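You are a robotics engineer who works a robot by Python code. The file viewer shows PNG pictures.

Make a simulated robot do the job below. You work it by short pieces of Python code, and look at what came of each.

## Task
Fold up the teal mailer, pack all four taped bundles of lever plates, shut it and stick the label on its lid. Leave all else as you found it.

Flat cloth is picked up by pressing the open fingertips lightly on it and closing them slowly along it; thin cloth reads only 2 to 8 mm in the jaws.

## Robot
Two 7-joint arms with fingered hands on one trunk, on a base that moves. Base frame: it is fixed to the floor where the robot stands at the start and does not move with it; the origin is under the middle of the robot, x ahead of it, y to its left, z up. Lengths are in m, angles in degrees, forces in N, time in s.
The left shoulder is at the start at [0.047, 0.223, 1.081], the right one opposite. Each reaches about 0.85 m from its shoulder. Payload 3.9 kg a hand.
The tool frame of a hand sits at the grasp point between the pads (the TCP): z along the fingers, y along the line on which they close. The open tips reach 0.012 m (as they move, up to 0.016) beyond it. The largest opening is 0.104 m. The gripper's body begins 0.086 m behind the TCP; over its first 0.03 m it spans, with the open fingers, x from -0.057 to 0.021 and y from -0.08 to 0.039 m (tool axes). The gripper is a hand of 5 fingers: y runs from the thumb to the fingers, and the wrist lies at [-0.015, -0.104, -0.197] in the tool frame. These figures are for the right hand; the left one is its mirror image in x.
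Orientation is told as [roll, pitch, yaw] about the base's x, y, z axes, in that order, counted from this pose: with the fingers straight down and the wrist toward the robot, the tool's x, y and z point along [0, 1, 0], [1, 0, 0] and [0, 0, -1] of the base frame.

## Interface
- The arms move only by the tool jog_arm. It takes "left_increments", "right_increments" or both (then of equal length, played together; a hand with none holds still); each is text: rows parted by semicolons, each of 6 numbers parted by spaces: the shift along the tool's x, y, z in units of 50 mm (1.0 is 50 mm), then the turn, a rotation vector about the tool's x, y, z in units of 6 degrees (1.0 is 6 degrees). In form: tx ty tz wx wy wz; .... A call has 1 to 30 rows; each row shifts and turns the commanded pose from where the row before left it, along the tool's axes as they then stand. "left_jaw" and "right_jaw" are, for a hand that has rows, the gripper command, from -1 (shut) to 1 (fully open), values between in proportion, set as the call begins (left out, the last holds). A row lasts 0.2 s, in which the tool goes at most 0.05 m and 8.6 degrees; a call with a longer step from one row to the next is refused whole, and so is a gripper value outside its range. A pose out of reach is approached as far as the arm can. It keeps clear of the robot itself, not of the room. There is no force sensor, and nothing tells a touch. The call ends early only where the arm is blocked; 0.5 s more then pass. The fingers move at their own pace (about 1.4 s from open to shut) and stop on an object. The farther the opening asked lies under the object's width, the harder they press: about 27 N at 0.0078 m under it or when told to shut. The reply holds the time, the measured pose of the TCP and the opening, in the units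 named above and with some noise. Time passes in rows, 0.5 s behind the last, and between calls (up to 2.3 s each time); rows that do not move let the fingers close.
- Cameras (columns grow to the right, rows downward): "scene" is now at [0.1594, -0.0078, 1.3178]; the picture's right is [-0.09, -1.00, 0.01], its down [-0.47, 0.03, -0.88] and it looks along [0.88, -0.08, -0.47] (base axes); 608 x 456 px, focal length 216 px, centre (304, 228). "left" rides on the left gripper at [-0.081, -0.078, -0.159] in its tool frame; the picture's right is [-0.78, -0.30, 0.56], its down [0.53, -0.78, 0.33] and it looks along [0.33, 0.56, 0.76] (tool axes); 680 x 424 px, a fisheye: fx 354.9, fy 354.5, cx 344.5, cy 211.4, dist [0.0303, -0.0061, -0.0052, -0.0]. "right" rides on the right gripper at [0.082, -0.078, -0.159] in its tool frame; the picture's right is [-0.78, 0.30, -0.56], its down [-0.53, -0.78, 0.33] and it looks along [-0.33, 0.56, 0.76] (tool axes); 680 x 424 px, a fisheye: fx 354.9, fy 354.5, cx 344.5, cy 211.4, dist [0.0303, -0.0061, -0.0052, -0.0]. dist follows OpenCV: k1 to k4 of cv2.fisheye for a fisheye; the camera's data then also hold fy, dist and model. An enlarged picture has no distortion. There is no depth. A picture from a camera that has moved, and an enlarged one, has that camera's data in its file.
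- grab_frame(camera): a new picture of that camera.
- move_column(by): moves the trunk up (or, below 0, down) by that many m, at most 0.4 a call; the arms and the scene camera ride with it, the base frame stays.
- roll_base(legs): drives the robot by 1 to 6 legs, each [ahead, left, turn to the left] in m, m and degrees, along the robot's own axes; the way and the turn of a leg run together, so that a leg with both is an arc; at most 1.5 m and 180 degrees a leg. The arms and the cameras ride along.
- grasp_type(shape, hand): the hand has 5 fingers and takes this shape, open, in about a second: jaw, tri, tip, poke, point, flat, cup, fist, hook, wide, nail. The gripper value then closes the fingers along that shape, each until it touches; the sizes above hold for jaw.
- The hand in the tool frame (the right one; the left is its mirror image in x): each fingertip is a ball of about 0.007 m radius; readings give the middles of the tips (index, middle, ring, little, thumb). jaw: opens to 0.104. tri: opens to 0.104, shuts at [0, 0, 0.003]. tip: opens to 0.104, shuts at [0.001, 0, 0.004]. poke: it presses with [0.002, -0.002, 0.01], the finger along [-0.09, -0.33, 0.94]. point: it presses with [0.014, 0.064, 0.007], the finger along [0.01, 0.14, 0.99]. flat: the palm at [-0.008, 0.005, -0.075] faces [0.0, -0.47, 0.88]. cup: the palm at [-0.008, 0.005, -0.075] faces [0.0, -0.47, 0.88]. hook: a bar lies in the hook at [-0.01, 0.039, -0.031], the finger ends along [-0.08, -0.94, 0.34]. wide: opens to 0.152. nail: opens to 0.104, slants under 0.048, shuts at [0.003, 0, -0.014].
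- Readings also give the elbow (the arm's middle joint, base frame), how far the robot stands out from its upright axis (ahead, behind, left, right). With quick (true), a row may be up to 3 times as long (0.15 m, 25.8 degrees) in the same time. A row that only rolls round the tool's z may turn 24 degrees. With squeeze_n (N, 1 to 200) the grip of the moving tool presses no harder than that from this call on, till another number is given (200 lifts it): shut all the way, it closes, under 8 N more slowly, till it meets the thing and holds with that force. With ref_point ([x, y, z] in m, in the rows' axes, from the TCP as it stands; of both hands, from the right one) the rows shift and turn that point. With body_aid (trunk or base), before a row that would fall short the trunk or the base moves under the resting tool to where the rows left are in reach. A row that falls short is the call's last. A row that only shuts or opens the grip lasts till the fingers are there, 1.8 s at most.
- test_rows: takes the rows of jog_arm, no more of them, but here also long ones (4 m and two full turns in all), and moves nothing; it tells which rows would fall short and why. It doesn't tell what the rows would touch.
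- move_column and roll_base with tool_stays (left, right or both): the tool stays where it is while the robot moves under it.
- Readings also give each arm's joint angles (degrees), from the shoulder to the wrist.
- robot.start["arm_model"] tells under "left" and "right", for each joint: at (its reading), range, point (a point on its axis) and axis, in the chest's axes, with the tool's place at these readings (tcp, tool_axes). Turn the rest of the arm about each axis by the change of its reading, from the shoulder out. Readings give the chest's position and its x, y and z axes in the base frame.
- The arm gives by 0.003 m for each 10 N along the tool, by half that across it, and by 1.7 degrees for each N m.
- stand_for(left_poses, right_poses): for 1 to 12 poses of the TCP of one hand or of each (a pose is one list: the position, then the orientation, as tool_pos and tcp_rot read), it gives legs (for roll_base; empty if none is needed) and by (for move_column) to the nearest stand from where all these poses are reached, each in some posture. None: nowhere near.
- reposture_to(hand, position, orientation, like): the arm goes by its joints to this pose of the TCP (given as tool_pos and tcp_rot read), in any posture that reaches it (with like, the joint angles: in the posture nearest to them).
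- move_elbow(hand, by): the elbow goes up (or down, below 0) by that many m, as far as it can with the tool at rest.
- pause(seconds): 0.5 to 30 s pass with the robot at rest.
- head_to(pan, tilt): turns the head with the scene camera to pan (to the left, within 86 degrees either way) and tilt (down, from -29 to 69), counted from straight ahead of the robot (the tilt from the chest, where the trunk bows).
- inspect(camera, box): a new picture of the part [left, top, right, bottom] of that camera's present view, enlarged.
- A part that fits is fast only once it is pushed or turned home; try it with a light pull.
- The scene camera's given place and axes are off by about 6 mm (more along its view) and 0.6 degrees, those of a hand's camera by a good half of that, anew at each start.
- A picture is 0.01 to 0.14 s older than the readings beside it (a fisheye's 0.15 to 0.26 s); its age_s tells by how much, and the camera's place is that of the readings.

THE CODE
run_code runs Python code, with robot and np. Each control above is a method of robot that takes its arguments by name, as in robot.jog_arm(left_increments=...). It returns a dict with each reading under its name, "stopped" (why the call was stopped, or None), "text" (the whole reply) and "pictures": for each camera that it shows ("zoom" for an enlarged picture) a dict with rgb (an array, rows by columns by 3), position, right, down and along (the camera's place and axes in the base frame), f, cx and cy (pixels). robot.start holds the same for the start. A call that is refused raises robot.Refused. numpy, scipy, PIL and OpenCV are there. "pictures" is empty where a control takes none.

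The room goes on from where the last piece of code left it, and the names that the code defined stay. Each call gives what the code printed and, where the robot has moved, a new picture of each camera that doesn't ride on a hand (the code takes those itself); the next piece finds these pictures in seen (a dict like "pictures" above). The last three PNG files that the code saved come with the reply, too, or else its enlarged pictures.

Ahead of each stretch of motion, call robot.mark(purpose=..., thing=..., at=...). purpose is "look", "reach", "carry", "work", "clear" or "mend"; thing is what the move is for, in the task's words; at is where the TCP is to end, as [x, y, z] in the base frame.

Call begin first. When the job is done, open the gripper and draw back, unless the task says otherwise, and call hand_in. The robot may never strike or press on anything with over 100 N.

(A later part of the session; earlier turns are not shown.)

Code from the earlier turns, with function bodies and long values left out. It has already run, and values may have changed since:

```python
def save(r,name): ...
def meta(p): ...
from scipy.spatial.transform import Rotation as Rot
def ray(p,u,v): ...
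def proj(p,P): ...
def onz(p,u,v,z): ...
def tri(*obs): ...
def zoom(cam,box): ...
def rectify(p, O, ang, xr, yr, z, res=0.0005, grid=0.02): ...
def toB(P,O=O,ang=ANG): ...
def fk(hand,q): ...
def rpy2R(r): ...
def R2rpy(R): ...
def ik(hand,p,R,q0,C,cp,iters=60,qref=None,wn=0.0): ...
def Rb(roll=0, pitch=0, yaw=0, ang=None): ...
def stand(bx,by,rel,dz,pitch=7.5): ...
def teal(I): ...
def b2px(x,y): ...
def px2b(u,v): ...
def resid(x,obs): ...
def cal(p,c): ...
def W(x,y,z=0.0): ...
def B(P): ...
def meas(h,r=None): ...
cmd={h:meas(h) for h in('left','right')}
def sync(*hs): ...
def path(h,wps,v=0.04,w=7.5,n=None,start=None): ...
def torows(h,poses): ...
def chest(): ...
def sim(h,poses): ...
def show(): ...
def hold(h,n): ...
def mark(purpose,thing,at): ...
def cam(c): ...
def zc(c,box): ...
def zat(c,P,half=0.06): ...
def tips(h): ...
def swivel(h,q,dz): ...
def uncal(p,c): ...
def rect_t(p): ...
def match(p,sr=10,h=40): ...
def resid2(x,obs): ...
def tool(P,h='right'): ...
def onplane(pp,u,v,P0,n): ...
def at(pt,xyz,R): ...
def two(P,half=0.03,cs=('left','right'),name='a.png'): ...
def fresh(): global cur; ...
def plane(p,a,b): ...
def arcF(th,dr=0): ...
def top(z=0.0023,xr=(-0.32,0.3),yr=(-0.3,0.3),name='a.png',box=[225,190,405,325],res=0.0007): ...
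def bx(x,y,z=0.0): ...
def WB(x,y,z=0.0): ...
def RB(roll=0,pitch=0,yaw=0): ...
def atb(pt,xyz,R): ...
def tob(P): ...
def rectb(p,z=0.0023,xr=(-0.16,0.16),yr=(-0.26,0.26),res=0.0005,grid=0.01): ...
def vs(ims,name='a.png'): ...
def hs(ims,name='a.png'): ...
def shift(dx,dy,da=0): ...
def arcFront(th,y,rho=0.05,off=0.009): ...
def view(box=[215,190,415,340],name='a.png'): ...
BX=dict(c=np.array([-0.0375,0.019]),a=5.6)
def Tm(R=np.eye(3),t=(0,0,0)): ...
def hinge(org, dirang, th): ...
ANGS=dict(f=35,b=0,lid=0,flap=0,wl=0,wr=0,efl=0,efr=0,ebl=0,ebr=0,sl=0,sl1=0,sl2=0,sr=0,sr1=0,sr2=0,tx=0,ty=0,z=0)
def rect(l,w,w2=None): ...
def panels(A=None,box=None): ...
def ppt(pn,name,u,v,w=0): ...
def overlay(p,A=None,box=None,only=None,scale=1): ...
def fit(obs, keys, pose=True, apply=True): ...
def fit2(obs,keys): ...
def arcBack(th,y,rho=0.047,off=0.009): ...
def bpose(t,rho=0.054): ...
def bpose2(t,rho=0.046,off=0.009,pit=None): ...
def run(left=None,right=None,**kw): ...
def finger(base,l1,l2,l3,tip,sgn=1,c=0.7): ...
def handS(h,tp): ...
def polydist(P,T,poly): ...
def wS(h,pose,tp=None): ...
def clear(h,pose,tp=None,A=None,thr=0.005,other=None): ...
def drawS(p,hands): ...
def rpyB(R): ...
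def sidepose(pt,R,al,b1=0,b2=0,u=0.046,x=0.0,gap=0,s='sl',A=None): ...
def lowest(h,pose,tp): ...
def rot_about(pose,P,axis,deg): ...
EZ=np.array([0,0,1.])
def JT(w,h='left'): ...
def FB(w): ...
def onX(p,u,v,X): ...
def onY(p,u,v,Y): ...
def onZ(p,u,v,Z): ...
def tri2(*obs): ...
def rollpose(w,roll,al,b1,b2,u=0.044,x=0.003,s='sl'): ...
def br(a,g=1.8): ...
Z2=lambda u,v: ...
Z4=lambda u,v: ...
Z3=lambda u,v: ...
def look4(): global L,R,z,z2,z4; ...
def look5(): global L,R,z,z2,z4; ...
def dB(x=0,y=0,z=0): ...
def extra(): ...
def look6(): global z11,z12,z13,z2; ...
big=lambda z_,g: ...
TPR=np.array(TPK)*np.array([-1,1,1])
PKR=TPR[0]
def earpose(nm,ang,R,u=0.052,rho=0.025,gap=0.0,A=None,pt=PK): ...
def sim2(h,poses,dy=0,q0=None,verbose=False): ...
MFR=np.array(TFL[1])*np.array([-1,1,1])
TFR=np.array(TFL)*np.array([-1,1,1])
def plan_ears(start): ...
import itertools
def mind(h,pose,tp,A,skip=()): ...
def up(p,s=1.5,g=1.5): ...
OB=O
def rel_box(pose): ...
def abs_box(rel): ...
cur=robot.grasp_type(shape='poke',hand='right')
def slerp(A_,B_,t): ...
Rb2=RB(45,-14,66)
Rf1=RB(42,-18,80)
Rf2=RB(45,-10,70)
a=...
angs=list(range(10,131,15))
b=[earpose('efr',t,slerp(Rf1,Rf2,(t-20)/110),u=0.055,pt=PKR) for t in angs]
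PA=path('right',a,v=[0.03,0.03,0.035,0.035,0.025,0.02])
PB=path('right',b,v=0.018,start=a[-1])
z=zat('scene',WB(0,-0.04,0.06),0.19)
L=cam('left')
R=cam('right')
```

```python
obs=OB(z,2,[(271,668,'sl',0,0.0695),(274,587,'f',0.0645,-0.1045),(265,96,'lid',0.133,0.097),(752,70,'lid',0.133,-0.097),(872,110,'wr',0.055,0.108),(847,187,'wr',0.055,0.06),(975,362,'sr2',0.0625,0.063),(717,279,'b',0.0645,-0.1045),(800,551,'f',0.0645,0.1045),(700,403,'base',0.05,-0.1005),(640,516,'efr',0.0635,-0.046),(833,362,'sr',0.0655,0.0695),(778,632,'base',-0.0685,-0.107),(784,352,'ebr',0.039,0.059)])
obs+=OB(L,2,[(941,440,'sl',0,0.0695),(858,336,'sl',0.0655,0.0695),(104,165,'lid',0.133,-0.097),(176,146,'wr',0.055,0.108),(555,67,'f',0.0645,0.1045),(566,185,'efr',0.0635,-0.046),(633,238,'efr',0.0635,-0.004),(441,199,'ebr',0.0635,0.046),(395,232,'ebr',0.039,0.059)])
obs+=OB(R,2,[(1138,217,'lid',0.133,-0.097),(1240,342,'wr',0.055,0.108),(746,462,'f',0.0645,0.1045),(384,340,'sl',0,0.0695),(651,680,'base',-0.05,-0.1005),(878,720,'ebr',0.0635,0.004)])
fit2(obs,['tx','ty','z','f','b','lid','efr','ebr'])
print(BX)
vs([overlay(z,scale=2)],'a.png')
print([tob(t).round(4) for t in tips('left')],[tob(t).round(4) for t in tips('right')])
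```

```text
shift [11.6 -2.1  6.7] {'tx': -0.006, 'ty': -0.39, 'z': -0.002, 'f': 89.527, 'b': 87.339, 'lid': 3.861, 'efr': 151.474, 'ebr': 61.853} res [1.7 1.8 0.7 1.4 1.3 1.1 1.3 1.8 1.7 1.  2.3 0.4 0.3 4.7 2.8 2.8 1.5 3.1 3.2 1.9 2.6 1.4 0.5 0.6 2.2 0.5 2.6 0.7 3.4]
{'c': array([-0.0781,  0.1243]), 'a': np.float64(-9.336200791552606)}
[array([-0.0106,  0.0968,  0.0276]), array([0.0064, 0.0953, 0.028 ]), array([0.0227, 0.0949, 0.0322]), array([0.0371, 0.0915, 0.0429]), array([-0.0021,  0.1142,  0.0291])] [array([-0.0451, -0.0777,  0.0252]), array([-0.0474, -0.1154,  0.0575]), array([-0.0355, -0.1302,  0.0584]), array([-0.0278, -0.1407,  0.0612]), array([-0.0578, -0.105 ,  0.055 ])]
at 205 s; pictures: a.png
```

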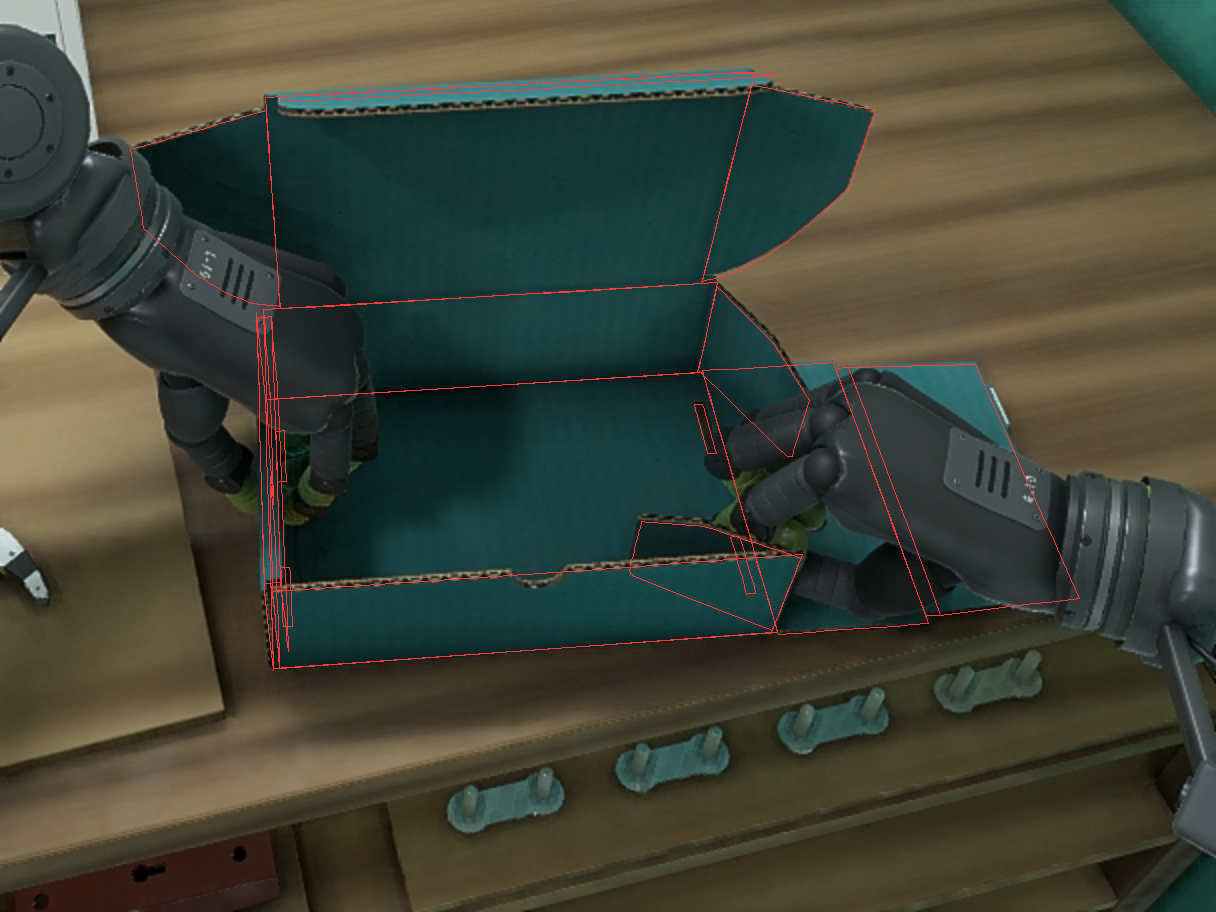

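```python
ANGS.update(tx=0,ty=0,z=0)
C,cp=chest();u_,_,vt=np.linalg.svd(C);C=u_@vt;q0=np.array(cur['right_joint angles'])
oth=wS('left',cmd['left'])
for nm,ang,rs,ps,ys in(('efr',171,(25,35,45,55),(-10,0,10,20),(40,55,70,85,100)),('ebr',171,(15,25,35,45,55),(-40,-30,-20,-10),(10,25,40,55,70,85))):
    res=[]
    for ro,pi,ya in itertools.product(rs,ps,ys):
        p=earpose(nm,ang,RB(ro,pi,ya),u=0.045,rho=0.03,pt=PKR)
        A={'efr':83,'ebr':62,nm:ang}
        d,w=mind('right',p,TPR,A,skip={(nm,'i3'),(nm[1],'i3')})
        if d<0.0015: continue
        q,e,el=ik('right',p[0],p[1],q0,C,cp)
        if e<0.001 and q[3]>45: res.append((round(float(d*1000),1),w,ro,pi,ya,np.round(q).astype(int).tolist(),round(float(B(el)[1]),2),[c for c in clear('right',p,TPR,A=A,other=oth) if 'OTH' in c]))
    res.sort(reverse=True);print(nm,ang,len(res))
    for r in res[:12]:print('  ',r)
```

```text
efr 171 18
   (7.6, 'efr-i2', 55, 20, 85, [28, 28, -17, 54, 123, -103, -86], -0.09, [])
   (7.1, 'efr-i2', 45, 20, 85, [28, 31, -19, 63, 118, -97, -80], -0.11, [])
   (6.6, 'efr-i2', 35, 20, 85, [28, 34, -22, 71, 113, -93, -72], -0.12, [])
   (6.0, 'efr-i2', 25, 20, 85, [30, 37, -26, 77, 107, -89, -65], -0.13, [])
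   (5.3, 'efr-i2', 45, 20, 100, [33, 28, -21, 55, 117, -107, -94], -0.1, [])
   (5.1, 'efr-t2', 45, 20, 70, [22, 35, -17, 72, 118, -86, -65], -0.12, [])
   (4.7, 'efr-t2', 35, 20, 70, [23, 38, -20, 79, 111, -82, -58], -0.14, [])
   (4.7, 'efr-i2', 35, 20, 100, [34, 31, -24, 63, 113, -102, -86], -0.11, [])
   (4.4, 'efr-i2', 55, 10, 85, [20, 30, -11, 65, 123, -94, -88], -0.1, [])
   (4.2, 'efr-t2', 25, 20, 70, [26, 40, -24, 85, 103, -80, -49], -0.15, [])
   (4.2, 'efr-i2', 25, 20, 100, [35, 33, -28, 69, 108, -99, -79], -0.12, [])
   (3.9, 'efr-i2', 45, 10, 85, [20, 33, -14, 73, 118, -88, -82], -0.12, [])
ebr 171 6
   (5.9, 'efr-t1', 15, -40, 85, [11, 34, -13, 101, 77, -46, -86], -0.12, [])
   (4.1, 'lid-m1', 15, -40, 25, [-4, 6, 3, 110, 38, -29, -33], 0.04, [])
   (3.9, 'efr-t1', 25, -40, 85, [8, 30, -6, 96, 90, -48, -97], -0.1, [])
   (3.6, 'f-wrist', 15, -40, 10, [-5, -8, 8, 111, 27, -29, -25], 0.11, [])
   (2.4, 'efr-t1', 45, -40, 85, [7, 20, 4, 85, 109, -57, -112], -0.05, [])
   (2.3, 'efr-t1', 25, -40, 25, [-5, 9, 2, 107, 50, -23, -33], 0.02, [])
at 205 s; pictures: none, as the robot has not moved
```

```python
Rf3=RB(40,12,84)
b=[earpose('efr',160,slerp(cmd['right'][1],Rf3,0.55),u=0.042,rho=0.028,pt=PKR),earpose('efr',170,Rf3,u=0.046,rho=0.03,pt=PKR)]
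PB=path('right',b,v=0.012,w=7)
for p in PB: print(tob(p[0]).round(3),clear('right',p,TPR,A={'efr':170},thr=0.003))
mark('work','teal mailer (fold right front ear in)',b[-1][0])
run(right=PB)
z=zat('scene',WB(0,-0.08,0.03),0.1);L=cam('left')
vs([overlay(z,A={**ANGS,'efr':170},scale=2)],'a.png');vs([overlay(L,A={**ANGS,'efr':170},scale=1.5)],'b.png')
```

```text
[-0.04  -0.075  0.03 ] ['f-t2 -0', 'f-t3 0', 'efr-t2 -2', 'efr-t3 -2']
[-0.042 -0.073  0.031] ['f-t2 2', 'f-t3 3', 'efr-t2 0', 'efr-t3 1']
[-0.043 -0.071  0.032] ['efr-t2 2', 'efr-t3 3']
[-0.045 -0.068  0.033] []
[-0.047 -0.064  0.033] ['efr-i3 2']
[-0.049 -0.062  0.034] ['efr-i3 0']
left B [-0.0649  0.227   0.0313] err mm [-1.  -2.2  3.7] deg 0.3 w 0.0033 q [52.8, 12.4, -53.8, 74.2, 78.1, -80.6, -60.2] elb [-0.22  0.55  0.19]
right B [-0.1368  0.0709  0.0322] err mm [-0.3  0.3 -1.6] deg 0.4 w 0.0 q [21.1, 33.9, -14.6, 75.8, 113.6, -88.2, -76.8] elb [-0.43 -0.12  0.13]
at 207 s; pictures: scene, a.png, b.png
```

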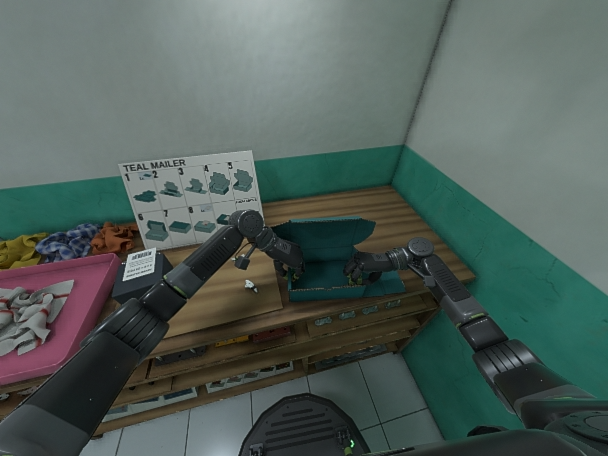

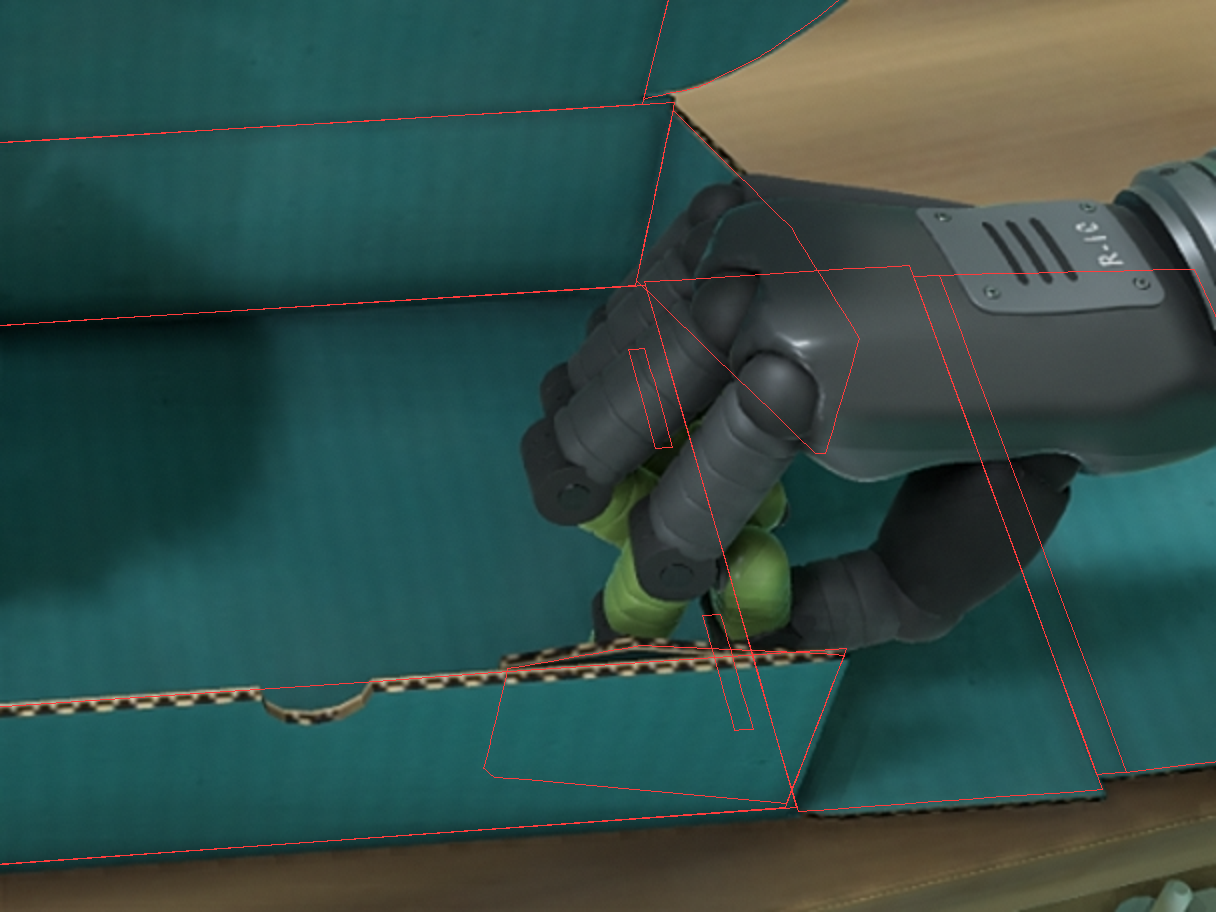

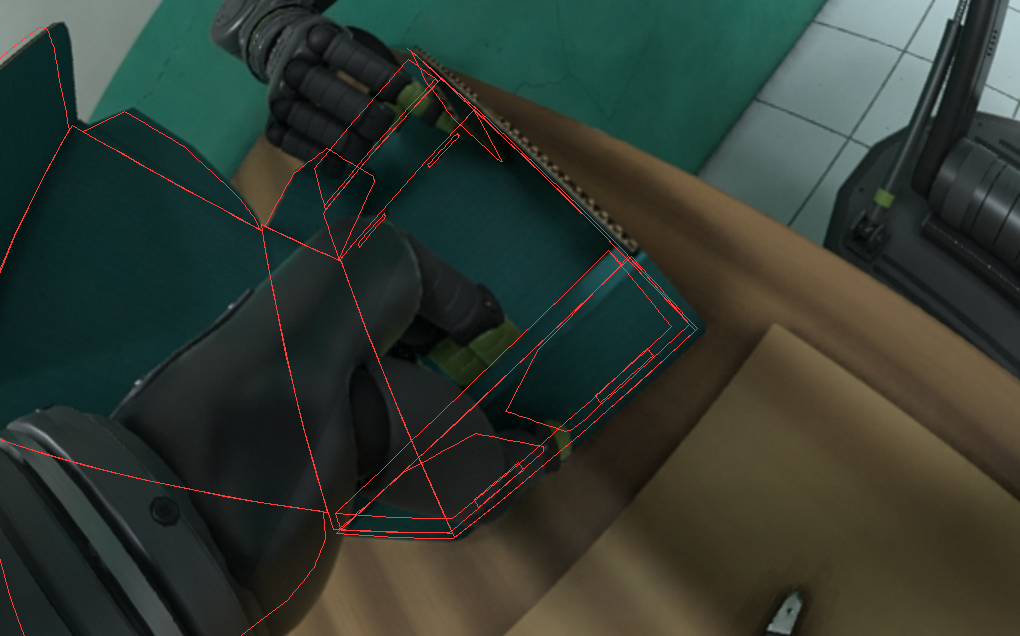

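```python
Rb2=RB(42,-14,66)
a=[earpose('efr',135,RB(40,0,76),u=0.05,rho=0.03,pt=PKR),earpose('efr',95,RB(42,-8,70),u=0.052,rho=0.03,pt=PKR),atb(PKR,(-0.012,-0.135,0.032),Rb2),atb(PKR,(0.008,-0.152,0.031),Rb2),earpose('ebr',58,Rb2,u=0.054,gap=0.004,rho=0.028,pt=PKR)]
PA=path('right',a,v=0.025)
for p in PA: print(tob(p[0]).round(3),clear('right',p,TPR,A={'efr':179},thr=0.003))
mark('reach','teal mailer (right back ear)',a[-1][0])
run(right=PA)
ANGS['efr']=83
z=zat('scene',WB(0,-0.08,0.03),0.1);L=cam('left');R=cam('right')
vs([overlay(z,scale=2)],'a.png');vs([overlay(L,scale=1.5),overlay(R,scale=1.5)],'b.png')
```

```text
[-0.042 -0.064  0.034] []
[-0.031 -0.072  0.034] []
[-0.021 -0.084  0.034] []
[-0.015 -0.108  0.034] []
[-0.012 -0.132  0.034] []
[ 0.    -0.151  0.033] []
[ 0.021 -0.153  0.033] []
[ 0.032 -0.147  0.034] []
left B [-0.0649  0.2271  0.0312] err mm [-1.  -2.1  3.6] deg 0.4 w 0.0032 q [52.8, 12.4, -53.8, 74.2, 78.1, -80.5, -60.2] elb [-0.22  0.55  0.19]
right B [-0.0722 -0.029   0.0336] err mm [-2.3 -2.8 -0.1] deg 0.5 w 0.0 q [12.3, 35.3, 0.8, 74.9, 115.1, -69.6, -81.6] elb [-0.47 -0.13  0.13]
at 209 s; pictures: scene, a.png, b.png
```

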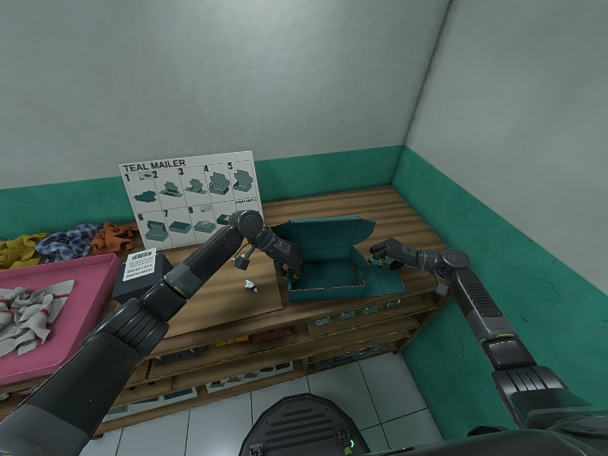

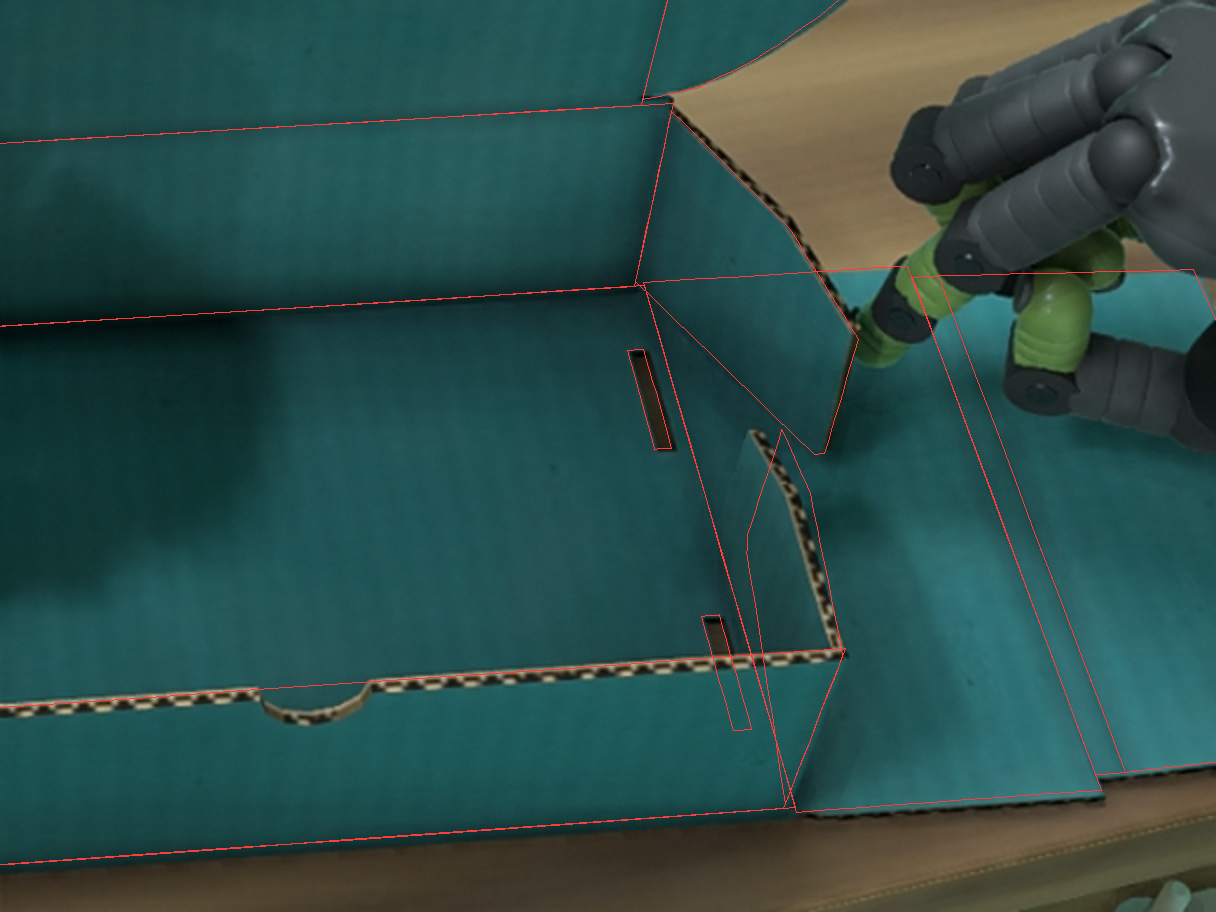

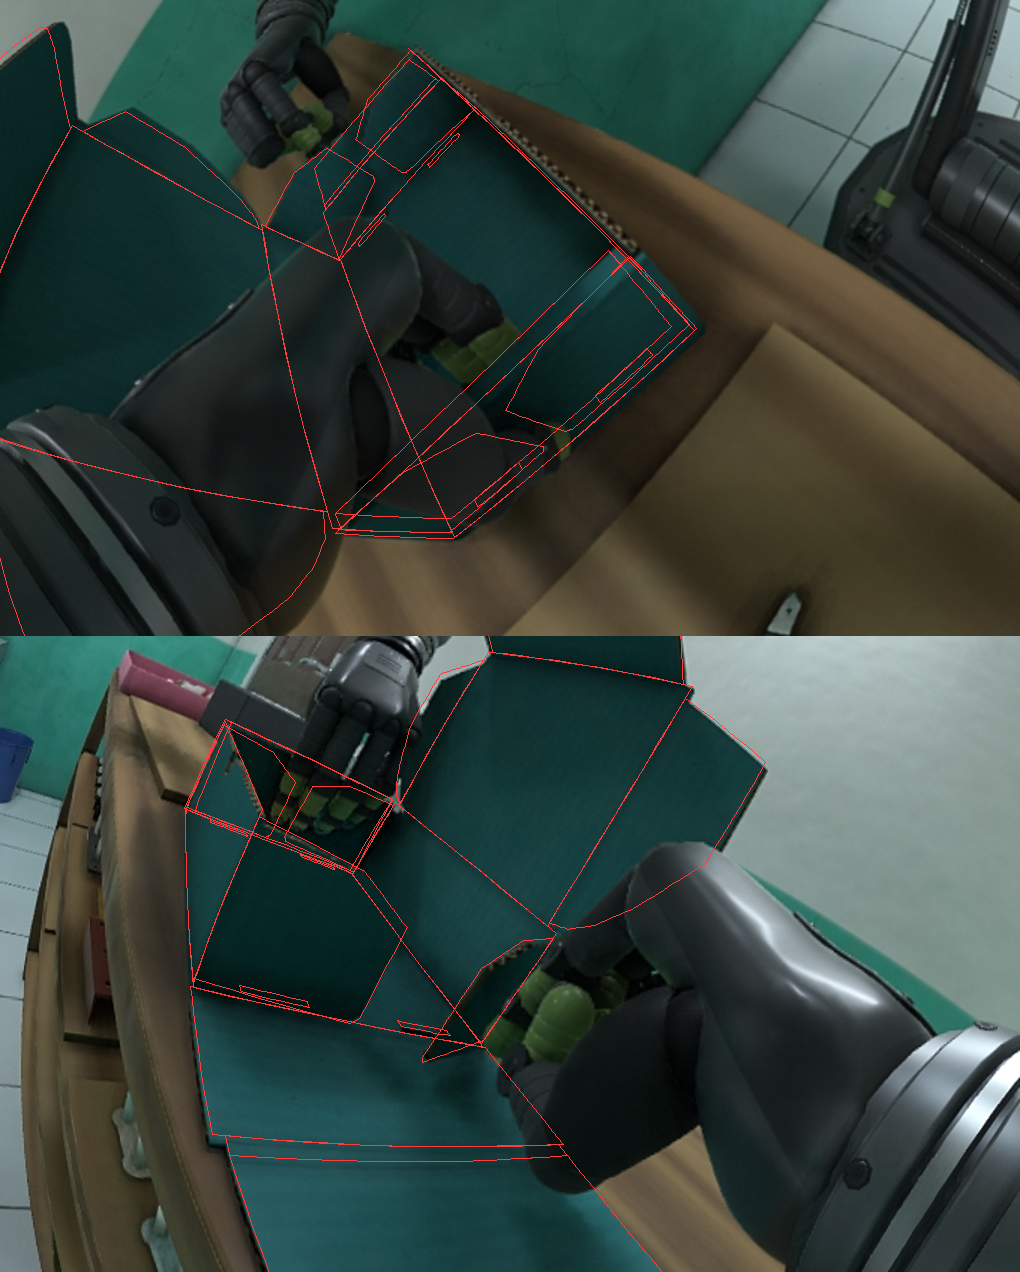

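```python
ANGS['efr']=88
q0=np.array(cur['right_joint angles']);oth=wS('left',cmd['left'])
res=[]
for u_e,rho in((0.045,0.03),(0.035,0.035)):
  for ro,pi,ya in itertools.product((10,20,30,40,50),(-45,-38,-30,-22),(25,40,55,70,85,100)):
    p=earpose('ebr',163,RB(ro,pi,ya),u=u_e,rho=rho,pt=PKR)
    A={'ebr':163}
    d,w=mind('right',p,TPR,A,skip={('ebr','i3'),('b','i3')})
    if d<0.002: continue
    q,e,el=ik('right',p[0],p[1],q0,C,cp)
    if e<0.001 and q[3]>45: res.append((round(float(d*1000),1),w,u_e,ro,pi,ya,np.round(q).astype(int).tolist(),round(float(B(el)[1]),2),[c for c in clear('right',p,TPR,A=A,other=oth) if 'OTH' in c]))
res.sort(reverse=True)
for r in res[:25]:print('  ',r)
```

```text
(15.8, 'ebr-i2', 0.035, 40, -45, 100, [7, 25, 2, 89, 104, -59, -120], -0.07, [])
   (15.1, 'ebr-i2', 0.035, 30, -45, 100, [8, 30, -3, 95, 95, -55, -113], -0.1, [])
   (14.7, 'ebr-i2', 0.045, 40, -38, 100, [11, 26, -2, 86, 104, -63, -116], -0.08, [])
   (14.3, 'ebr-i2', 0.035, 20, -45, 100, [10, 34, -9, 100, 84, -52, -104], -0.12, [])
   (13.9, 'ebr-i2', 0.045, 30, -38, 100, [12, 31, -7, 92, 95, -59, -108], -0.1, [])
   (13.6, 'ebr-i2', 0.045, 10, -45, 100, [14, 37, -17, 104, 70, -51, -93], -0.13, [])
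   (13.6, 'ebr-i2', 0.035, 10, -45, 100, [14, 38, -16, 104, 72, -52, -94], -0.14, [])
   (13.2, 'wr-l2', 0.035, 50, -38, 100, [12, 23, 3, 78, 112, -69, -121], -0.07, [])
   (13.2, 'sr-t1', 0.035, 50, -45, 100, [8, 20, 6, 82, 112, -64, -126], -0.05, [])
   (13.0, 'wr-l2', 0.035, 40, -38, 100, [12, 27, -1, 85, 105, -64, -115], -0.09, [])
   (13.0, 'ebr-i2', 0.045, 20, -38, 100, [15, 35, -13, 97, 85, -57, -99], -0.12, [])
   (12.9, 'wr-l2', 0.035, 30, -38, 100, [13, 32, -6, 91, 96, -60, -108], -0.11, [])
   (12.9, 'lid-l2', 0.035, 20, -38, 100, [15, 36, -12, 96, 86, -58, -100], -0.13, [])
   (12.2, 'ebr-i2', 0.045, 10, -38, 100, [19, 38, -20, 101, 74, -57, -89], -0.14, [])
   (12.2, 'ebr-i2', 0.035, 10, -38, 100, [19, 39, -19, 101, 75, -58, -90], -0.14, [])
   (12.1, 'efr-t2', 0.035, 40, -45, 85, [4, 21, 4, 90, 107, -53, -113], -0.05, [])
   (12.1, 'ebr-i2', 0.035, 10, -45, 85, [8, 36, -13, 105, 71, -43, -85], -0.12, [])
   (12.0, 'efr-t2', 0.035, 30, -45, 85, [4, 26, -1, 96, 97, -48, -106], -0.08, [])
   (11.9, 'efr-t2', 0.045, 20, -45, 100, [10, 34, -10, 100, 83, -51, -104], -0.11, [])
   (11.5, 'efr-t1', 0.045, 40, -45, 100, [7, 24, 1, 89, 103, -58, -121], -0.07, [])
   (11.2, 'sr-t1', 0.045, 50, -38, 100, [11, 22, 3, 79, 112, -68, -121], -0.06, [])
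   (11.1, 'efr-t2', 0.035, 20, -45, 85, [5, 31, -6, 101, 85, -44, -97], -0.1, [])
   (10.6, 'efr-t1', 0.045, 30, -45, 100, [8, 29, -4, 95, 94, -54, -113], -0.09, [])
   (10.1, 'efr-t2', 0.045, 10, -38, 85, [13, 37, -17, 104, 71, -48, -78], -0.13, [])
   (8.5, 'wr-l1', 0.035, 50, -38, 85, [8, 20, 6, 81, 114, -62, -112], -0.05, [])
at 209 s; pictures: none, as the robot has not moved
```

```python
Rb3=RB(35,-38,95);R0_=cmd['right'][1]
angs=[75,95,115,135,152,165]
b=[earpose('ebr',t,slerp(R0_,Rb3,(t-58)/95),u=0.054-0.012*(t-58)/107,rho=0.03,pt=PKR) for t in angs]
for t,p in zip(angs,b): print(t,clear('right',p,TPR,A={'ebr':t},thr=0.004,other=oth))
PB=path('right',b,v=0.017)
sim2('right',PB)
mark('work','teal mailer (fold right back ear in)',b[-1][0])
run(right=PB)
ANGS['ebr']=165
z=zat('scene',WB(0,-0.06,0.03),0.12);L=cam('left');R=cam('right')
vs([overlay(z,scale=2)],'a.png');vs([overlay(L,scale=1.5),overlay(R,scale=1.5)],'b.png')
```

```text
75 ['ebr-i3 -0']
95 ['ebr-i3 -0']
115 ['ebr-i3 0']
135 ['ebr-i3 0']
152 ['ebr-i3 -0']
165 ['ebr-i3 -0']
right n 8 end q [  10.   28.   -3.   89.  101.  -59. -110.] maxerr 0.0001 q4 78.0 91.0 q6min -68.0 elbow Y min -0.124 z min 0.101
left B [-0.065   0.2272  0.0312] err mm [-1.1 -2.1  3.6] deg 0.4 w 0.0032 q [52.8, 12.4, -53.8, 74.2, 78.1, -80.5, -60.1] elb [-0.22  0.55  0.19]
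right B [-0.0407  0.0474  0.0359] err mm [-1.2 -1.5 -0.2] deg 0.3 w 0.0 q [10.0, 28.2, -2.9, 89.0, 101.3, -58.7, -109.8] elb [-0.47 -0.09  0.1 ]
at 211 s; pictures: scene, a.png, b.png
```

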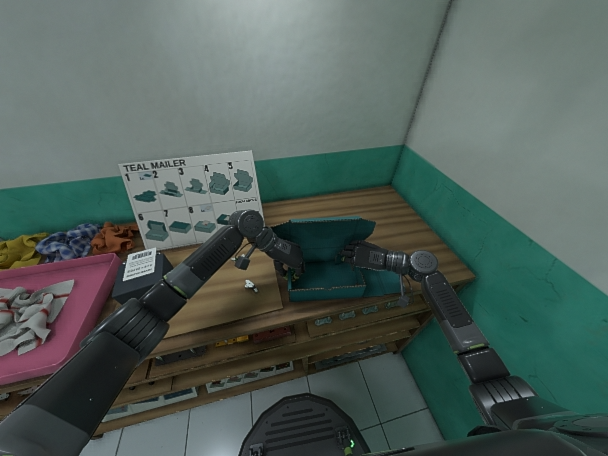

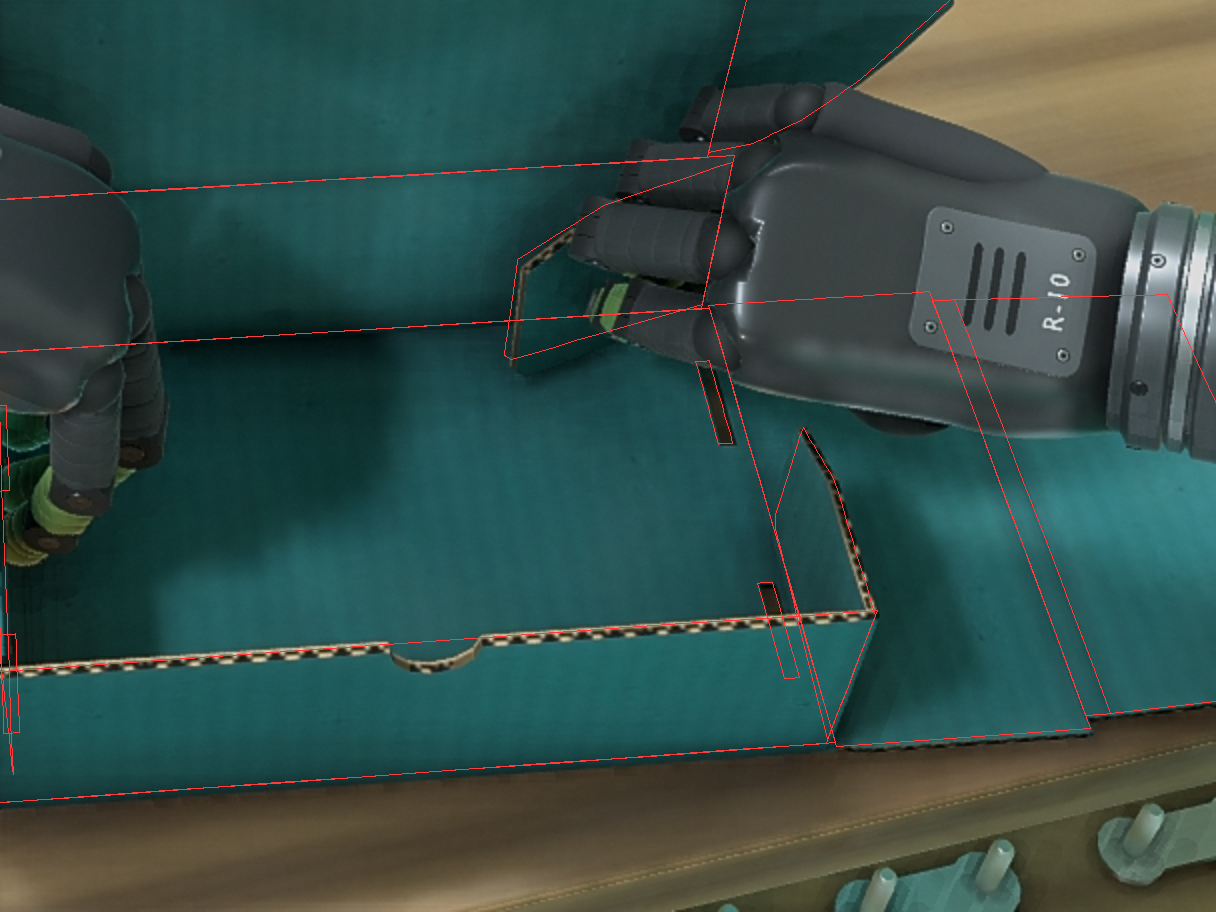

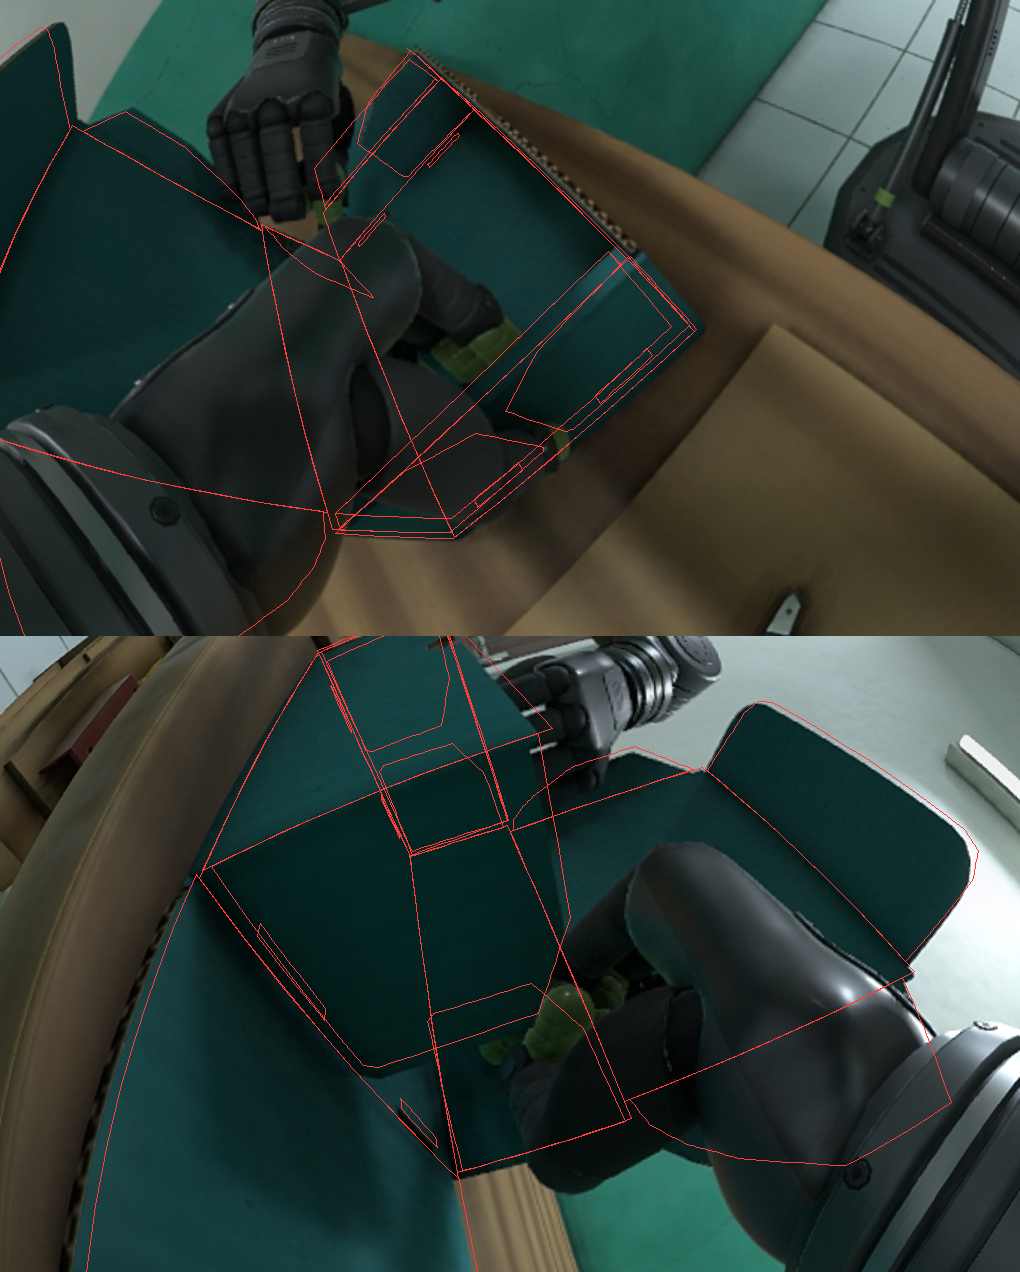

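```python
BX1=dict(c=BX['c'].copy(),a=float(BX['a']));GL=rel_box((cmd['left'][0]+0.004*EZ,cmd['left'][1]))
BX2=dict(c=np.array([-0.088,0.124]),a=-18.5)
BX.update(BX2);ANGS.update(ebr=85,efr=88)
pl_end=abs_box(GL)
ql=sim2('left',path('left',[pl_end]))
# holder
def holder(x,y,z,R,w=0.0): 
    t=JT(w);low=np.argmin((t@R.T)[:,2]);return atb(t[low],(x,y,z),R)
for R_ in(RB(-5,-22,-90),RB(-5,-22,-65),RB(0,-20,-45)):
    H=holder(-0.005,0.02,0.0092,R_,0.02)
    wp=[(pl_end[0]+0.03*EZ,slerp(pl_end[1],R_,0.3)),(WB(-0.012,0.095,0.088),slerp(pl_end[1],R_,0.8)),(WB(-0.012,0.05,0.085),R_),(H[0]+0.03*EZ,R_),H]
    P=path('left',wp,start=pl_end,v=0.02);sim2('left',P,q0=ql)
    for p in P:
        c_=clear('left',p,JT(0.026),thr=0.008)
        if c_:print('   ',tob(p[0]).round(3),c_)
    print((JT(0.02)@R_.T)[:,2].round(4))
# right flat
def flatR(al): 
    t=np.clip(al/87,0,1);return RB(np.interp(al,[0,40,87],[16,18,18]),np.interp(al,[0,40,87],[-28,-18,-6]),np.interp(al,[0,30,60,87],[28,40,64,86]))
ps=[sidepose(MFR,flatR(al),al,u=0.046,x=np.interp(al,[0,55,87],[-0.046,-0.04,-0.012]),s='sr',gap=g) for al,g in[(0,0.012),(0,0),(10,0),(20,0),(30,0),(45,0),(60,0),(75,0),(87,0)]]
q=sim2('right',path('right',[ps[0]]))
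sim2('right',ps,q0=q,verbose=True)
for al,p in zip([0,0,10,20,30,45,60,75,87],ps): print(al,clear('right',p,TFR,A={'sr':al},thr=0.008))
BX.update(BX1)
```

```text
left n 2 end q [ 56.   9. -55.  65.  82. -85. -72.] maxerr 0.0000 q4 65.0 69.0 q6min -85.0 elbow Y min 0.522 z min 0.199
left n 11 end q [ 43.  12. -57.  87.  61. -59. -59.] maxerr 0.0001 q4 69.0 97.0 q6min -84.0 elbow Y min 0.531 z min 0.150
    [-0.003  0.106  0.042] ['sl2-i3 4', 'sl2-i2 7']
    [-0.003  0.106  0.059] ['sl2-i3 5', 'sl2-i2 7']
    [-0.013  0.077  0.087] ['sl1-t3 6', 'sl2-t3 8']
    [-0.001  0.037  0.023] ['sl2-t1 8']
    [-0.001  0.037  0.014] ['base-t3 -0', 'base-i3 0', 'sl2-t1 7', 'table-t3 2']
[-0.0045  0.0019  0.0118  0.0314 -0.0043]
left n 13 end q [ 36.   9. -56.  93.  37. -50. -26.] maxerr 0.0002 q4 70.0 105.0 q6min -83.0 elbow Y min 0.531 z min 0.122
    [-0.003  0.106  0.041] ['sl2-i3 5', 'sl2-i2 7']
    [-0.003  0.106  0.058] ['sl2-i3 6', 'sl2-m3 6']
    [-0.004  0.105  0.07 ] ['sl2-m3 6', 'sl2-i3 7']
    [-0.008  0.102  0.081] ['sl-t3 8']
    [-0.011  0.097  0.087] ['sl1-t3 8']
    [-0.012  0.087  0.088] ['sl-t3 6', 'sl1-t3 4', 'sl2-t3 7']
    [0.001 0.004 0.016] ['base-t3 -1', 'base-i3 6', 'table-t3 1']
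[-0.0015  0.0036  0.0125  0.0312 -0.007 ]
left n 15 end q [ 33.   6. -57.  95.  16. -55.   1.] maxerr 0.0002 q4 69.0 109.0 q6min -83.0 elbow Y min 0.514 z min 0.112
    [-0.003  0.106  0.038] ['sl2-i3 5', 'sl2-i2 7']
    [-0.003  0.106  0.051] ['sl2-i3 6', 'sl2-m3 6']
    [-0.003  0.106  0.061] ['sl1-r3 7', 'sl2-r3 4', 'sl2-m3 5']
    [-0.004  0.105  0.07 ] ['sl1-r3 5', 'sl1-m3 6', 'sl2-r3 4', 'sl2-m3 4']
    [-0.007  0.103  0.078] ['sl-t3 7', 'sl2-m3 8']
    [-0.009  0.1    0.085] ['sl-t3 8', 'sl1-t3 7']
    [-0.012  0.096  0.088] ['sl-t3 7', 'sl1-t3 6']
    [-0.012  0.086  0.088] ['sl-t3 7', 'sl1-t3 3', 'sl2-t3 6']
    [0.006 0.007 0.016] ['base-t3 -1', 'base-i3 7', 'table-t3 1']
[-0.0011  0.003   0.011   0.029  -0.0072]
right n 10 end q [-41.  12.  22. 107. 106. -28. -89.] maxerr 0.0000 q4 92.0 107.0 q6min -56.0 elbow Y min -0.089 z min 0.095
   [-41.  12.  22. 107. 106. -28. -89.] 0.0 [-0.73  0.01  0.14]
   [-42.  14.  22. 110. 105. -27. -86.] 0.0 [-0.73  0.    0.14]
   [-45.  21.  23. 113. 102. -26. -79.] 0.0 [-0.74 -0.04  0.16]
   [-47.  27.  24. 116. 101. -27. -72.] 0.0 [-0.74 -0.07  0.18]
   [-49.  33.  26. 119. 100. -29. -67.] 0.0 [-0.74 -0.1   0.2 ]
   [-48.  41.  30. 118. 104. -39. -69.] 0.0 [-0.71 -0.14  0.22]
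   [-42.  51.  29. 115. 109. -47. -71.] 0.0001 [-0.67 -0.18  0.23]
   [-29.  62.  19. 109. 114. -54. -75.] 0.0 [-0.61 -0.22  0.25]
   [ -7.  67.  -1. 102. 118. -60. -79.] 0.0 [-0.55 -0.23  0.26]
right n 9 end q [ -7.  67.  -1. 102. 118. -60. -79.] maxerr 0.0001 q4 102.0 119.0 q6min -60.0 elbow Y min -0.233 z min 0.137
0 ['sr2-m2 6', 'sr2-m3 6']
0 ['sr2-m2 -6', 'sr2-m3 -6']
10 ['sr2-m2 -6', 'sr2-m3 -6']
20 ['sr2-i3 -4', 'sr2-m2 -4']
30 ['sr2-i3 -5', 'sr2-m2 -2']
45 ['sr2-i3 -4', 'sr2-m3 0']
60 ['sr2-i3 -1', 'sr2-m3 -0']
75 ['sr2-m3 -0', 'sr2-i3 5']
87 ['sr2-m3 0']
at 211 s; pictures: none, as the robot has not moved
```

```python
BX.update(BX2)
def RT(yaw,tilt,side=0): return RB(0,0,yaw)@Rot.from_euler('x',tilt,degrees=True).as_matrix()@Rot.from_euler('y',side,degrees=True).as_matrix()
print(rpyB(RT(90,18)),rpyB(RT(90,-18)))
def rollR(w,roll,al,b1,b2,u=0.044,x=0.0,pitch=-6,yaw=90): return sidepose(FB(w),RB(roll,pitch,yaw),al,b1,b2,u=u,x=x,s='sr')
rp=[(0.058,20,88,0,0),(0.058,20,89,25,25),(0.058,18,89,45,45),(0.045,12,89,50,52),(0.045,6,89,62,64),(0.029,0,89,75,78)]
RP=[]
for w,ro,al,b1,b2 in rp:
    p=rollR(w,ro,al,b1,b2,x=-0.008);RP.append((p,w));print(al+b1+b2,tob(p[0]).round(3),clear('right',p,JT(w,'right'),A={'sr':al,'sr1':b1,'sr2':b2},thr=0.008))
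res=[]
for x,y,ro,pi,ya in itertools.product((-0.005,0.005,0.015),(0.015,0.03),(-12,-4),(-12,-4),(-45,-30,-15,0)):
    R_=RB(ro,pi,ya);H=holder(x,y,0.0092,R_,0.0)
    d,wn=mind('left',H,JT(0),{},skip={('base',k+j) for k in'timrl' for j in'23'})
    P,r,N=wS('left',H,JT(0));dd=min((np.linalg.norm(P[:,None]-Q[None],axis=2)-r[:,None]-s[None]).min() for Q,s,M in[wS('right',p,JT(w,'right')) for p,w in RP])
    res.append((round(min(d,dd-0.01)*1000,1),round(d*1000),wn,round(dd*1000),x,y,ro,pi,ya))
res.sort(reverse=True)
for r in res[:15]:print(r)
BX.update(BX1)
```

```text
[-18.   0.  90.] [18.  0. 90.]
88 [-0.008 -0.155  0.109] ['sr2-m2 -8', 'sr2-m3 -8']
139 [-0.008 -0.114  0.101] ['sr2-i3 -1', 'sr2-m3 1']
179 [-0.008 -0.095  0.075] ['sr2-i3 -1', 'sr2-m3 1']
191 [-0.008 -0.088  0.07 ] ['efr-t3 6', 'sr-t3 -0', 'sr1-t3 4', 'sr2-i3 -1', 'sr2-m3 1']
215 [-0.008 -0.091  0.054] ['efr-t3 5', 'sr-t3 4', 'sr2-i3 -0', 'sr2-m3 1']
242 [-0.008 -0.095  0.039] ['efr-t3 1', 'sr-t3 0', 'sr2-i3 -0', 'sr2-m3 1']
(np.float64(24.0), 24, 'f-t1', 42, 0.005, 0.015, -12, -4, 0)
(np.float64(22.0), 22, 'f-t1', 41, 0.015, 0.015, -12, -12, 0)
(np.float64(21.8), 22, 'sl2-l1', 43, 0.005, 0.03, -4, -4, 0)
(np.float64(21.6), 22, 'b-m1', 40, 0.005, 0.015, -4, -12, 0)
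(np.float64(21.4), 21, 'f-t1', 37, 0.005, 0.03, -4, -4, -15)
(np.float64(21.1), 21, 'f-t1', 34, 0.005, 0.015, -12, -4, -15)
(np.float64(20.7), 21, 'b-m1', 40, 0.015, 0.015, -12, -4, 0)
(np.float64(20.7), 21, 'b-m1', 36, 0.015, 0.03, -4, -4, 0)
(np.float64(20.3), 20, 'b-m1', 46, 0.005, 0.03, -4, -12, -15)
(np.float64(20.3), 20, 'b-m1', 43, 0.005, 0.015, -12, -12, -15)
(np.float64(20.3), 20, 'b-m1', 31, 0.005, 0.015, -4, -12, -15)
(np.float64(20.2), 20, 'lid-palm', 37, 0.015, 0.015, -12, -4, -15)
(np.float64(20.1), 20, 'lid-palm', 40, 0.015, 0.03, -4, -4, -15)
(np.float64(20.0), 20, 'f-t1', 42, 0.005, 0.03, -12, -4, -30)
(np.float64(19.7), 21, 'b-m1', 30, 0.015, 0.015, -4, -4, 0)
at 211 s; pictures: none, as the robot has not moved
```

```python
def flatR(al): return RT(np.interp(al,[0,25,55,87],[30,38,60,86]),-np.interp(al,[0,30,60,87],[40,30,22,18]))
BX.update(BX2)
pre=atb(MFR,(-0.10,-0.255,0.005),flatR(0));print(tob(pre[0]).round(3),rpyB(pre[1]),clear('right',pre,TFR,thr=0.02))
BX.update(BX1)
R0_=cmd['right'][1]
a=[earpose('ebr',168,R0_,u=0.042,rho=0.03,pt=PKR),earpose('ebr',125,slerp(R0_,pre[1],0.12),u=0.047,rho=0.03,pt=PKR),atb(PKR,(0.012,-0.135,0.04),slerp(R0_,pre[1],0.28)),atb(PKR,(-0.04,-0.21,0.055),slerp(R0_,pre[1],0.6)),pre]
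PR=path('right',a,v=[0.006,0.025,0.03,0.045,0.045],w=7.5);N=len(PR)
PL=[]
for i,pr in enumerate(PR):
    t=np.clip((i+1-5)/(N-5),0,1);t=t*t*(3-2*t)
    BX.update(c=BX1['c']*(1-t)+BX2['c']*t,a=BX1['a']*(1-t)+BX2['a']*t)
    pl=abs_box(GL) if i>=4 else cmd['left'];PL.append(pl)
    print(i,tob(pr[0]).round(3),clear('right',pr,TPR,A={'ebr':175},thr=0.008))
BX.update(BX1)
sim2('right',PR);sim2('left',PL)
```

```text
[-0.166 -0.28  -0.078] [ 22.8 -33.8  37. ] []
0 [ 0.052 -0.067  0.036] ['ebr-i3 6']
1 [ 0.029 -0.083  0.037] ['efr-t3 -1', 'efr-t2 2']
2 [ 0.02  -0.108  0.039] ['efr-i2 6', 'efr-i3 6']
3 [ 0.011 -0.139  0.043] []
4 [-0.006 -0.173  0.05 ] []
5 [-0.027 -0.203  0.056] []
6 [-0.045 -0.222  0.056] []
7 [-0.064 -0.238  0.043] []
8 [-0.086 -0.254  0.02 ] []
9 [-0.113 -0.267 -0.013] []
10 [-0.147 -0.277 -0.054] []
11 [-0.166 -0.28  -0.078] []
right n 12 end q [ -41.    6.   35.  100.  120.  -51. -108.] maxerr 0.0001 q4 89.0 111.0 q6min -58.0 elbow Y min -0.104 z min 0.099
left n 12 end q [ 56.   9. -55.  65.  82. -85. -72.] maxerr 0.0002 q4 65.0 73.0 q6min -85.0 elbow Y min 0.521 z min 0.192
at 211 s; pictures: none, as the robot has not moved
```

```python
def flatR(al): return RT(np.interp(al,[0,25,55,87],[30,38,60,86]),-np.interp(al,[0,30,60,87],[36,28,22,18]))
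BX.update(BX2)
pre=atb(MFR,(-0.105,-0.262,0.004),flatR(0))
BX.update(BX1)
a=[earpose('ebr',168,R0_,u=0.042,rho=0.03,pt=PKR),earpose('ebr',125,R0_,u=0.043,rho=0.032,pt=PKR),atb(PKR,(0.02,-0.135,0.042),slerp(R0_,pre[1],0.18)),atb(PKR,(-0.05,-0.215,0.055),slerp(R0_,pre[1],0.6)),pre]
PR=path('right',a,v=[0.006,0.025,0.03,0.045,0.045],w=7.5);N=len(PR)
PL=[]
for i,pr in enumerate(PR):
    t=np.clip((i+1-5)/(N-5),0,1);t=t*t*(3-2*t)
    BX.update(c=BX1['c']*(1-t)+BX2['c']*t,a=BX1['a']*(1-t)+BX2['a']*t)
    pl=abs_box(GL) if i>=4 else cmd['left'];PL.append(pl)
    c_=clear('right',pr,TPR,A={'ebr':175},thr=0.005)
    if c_:print(i,c_)
BX.update(BX1)
mark('reach','teal mailer (right side panel)',pre[0])
run(left=PL,right=PR)
BX.update(BX2)
z=zat('scene',WB(0,-0.05,0.05),0.17);L=cam('left');R=cam('right')
vs([overlay(z,scale=2)],'a.png');vs([overlay(L,scale=1.5),overlay(R,scale=1.5)],'b.png')
```

```text
1 ['efr-t3 4']
left B [-0.0589  0.2236  0.0333] err mm [-1.6 -1.8  1.7] deg 0.2 w 0.002 q [56.2, 8.7, -54.7, 65.8, 81.2, -85.2, -70.9] elb [-0.21  0.52  0.21]
right B [-0.344  -0.0974 -0.0741] err mm [ 2.4 -2.6 -0.2] deg 0.4 w 0.0 q [-43.7, 7.5, 35.9, 103.1, 116.5, -49.1, -102.4] elb [-0.74  0.03  0.15]
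at 216 s; pictures: scene, a.png, b.png
```

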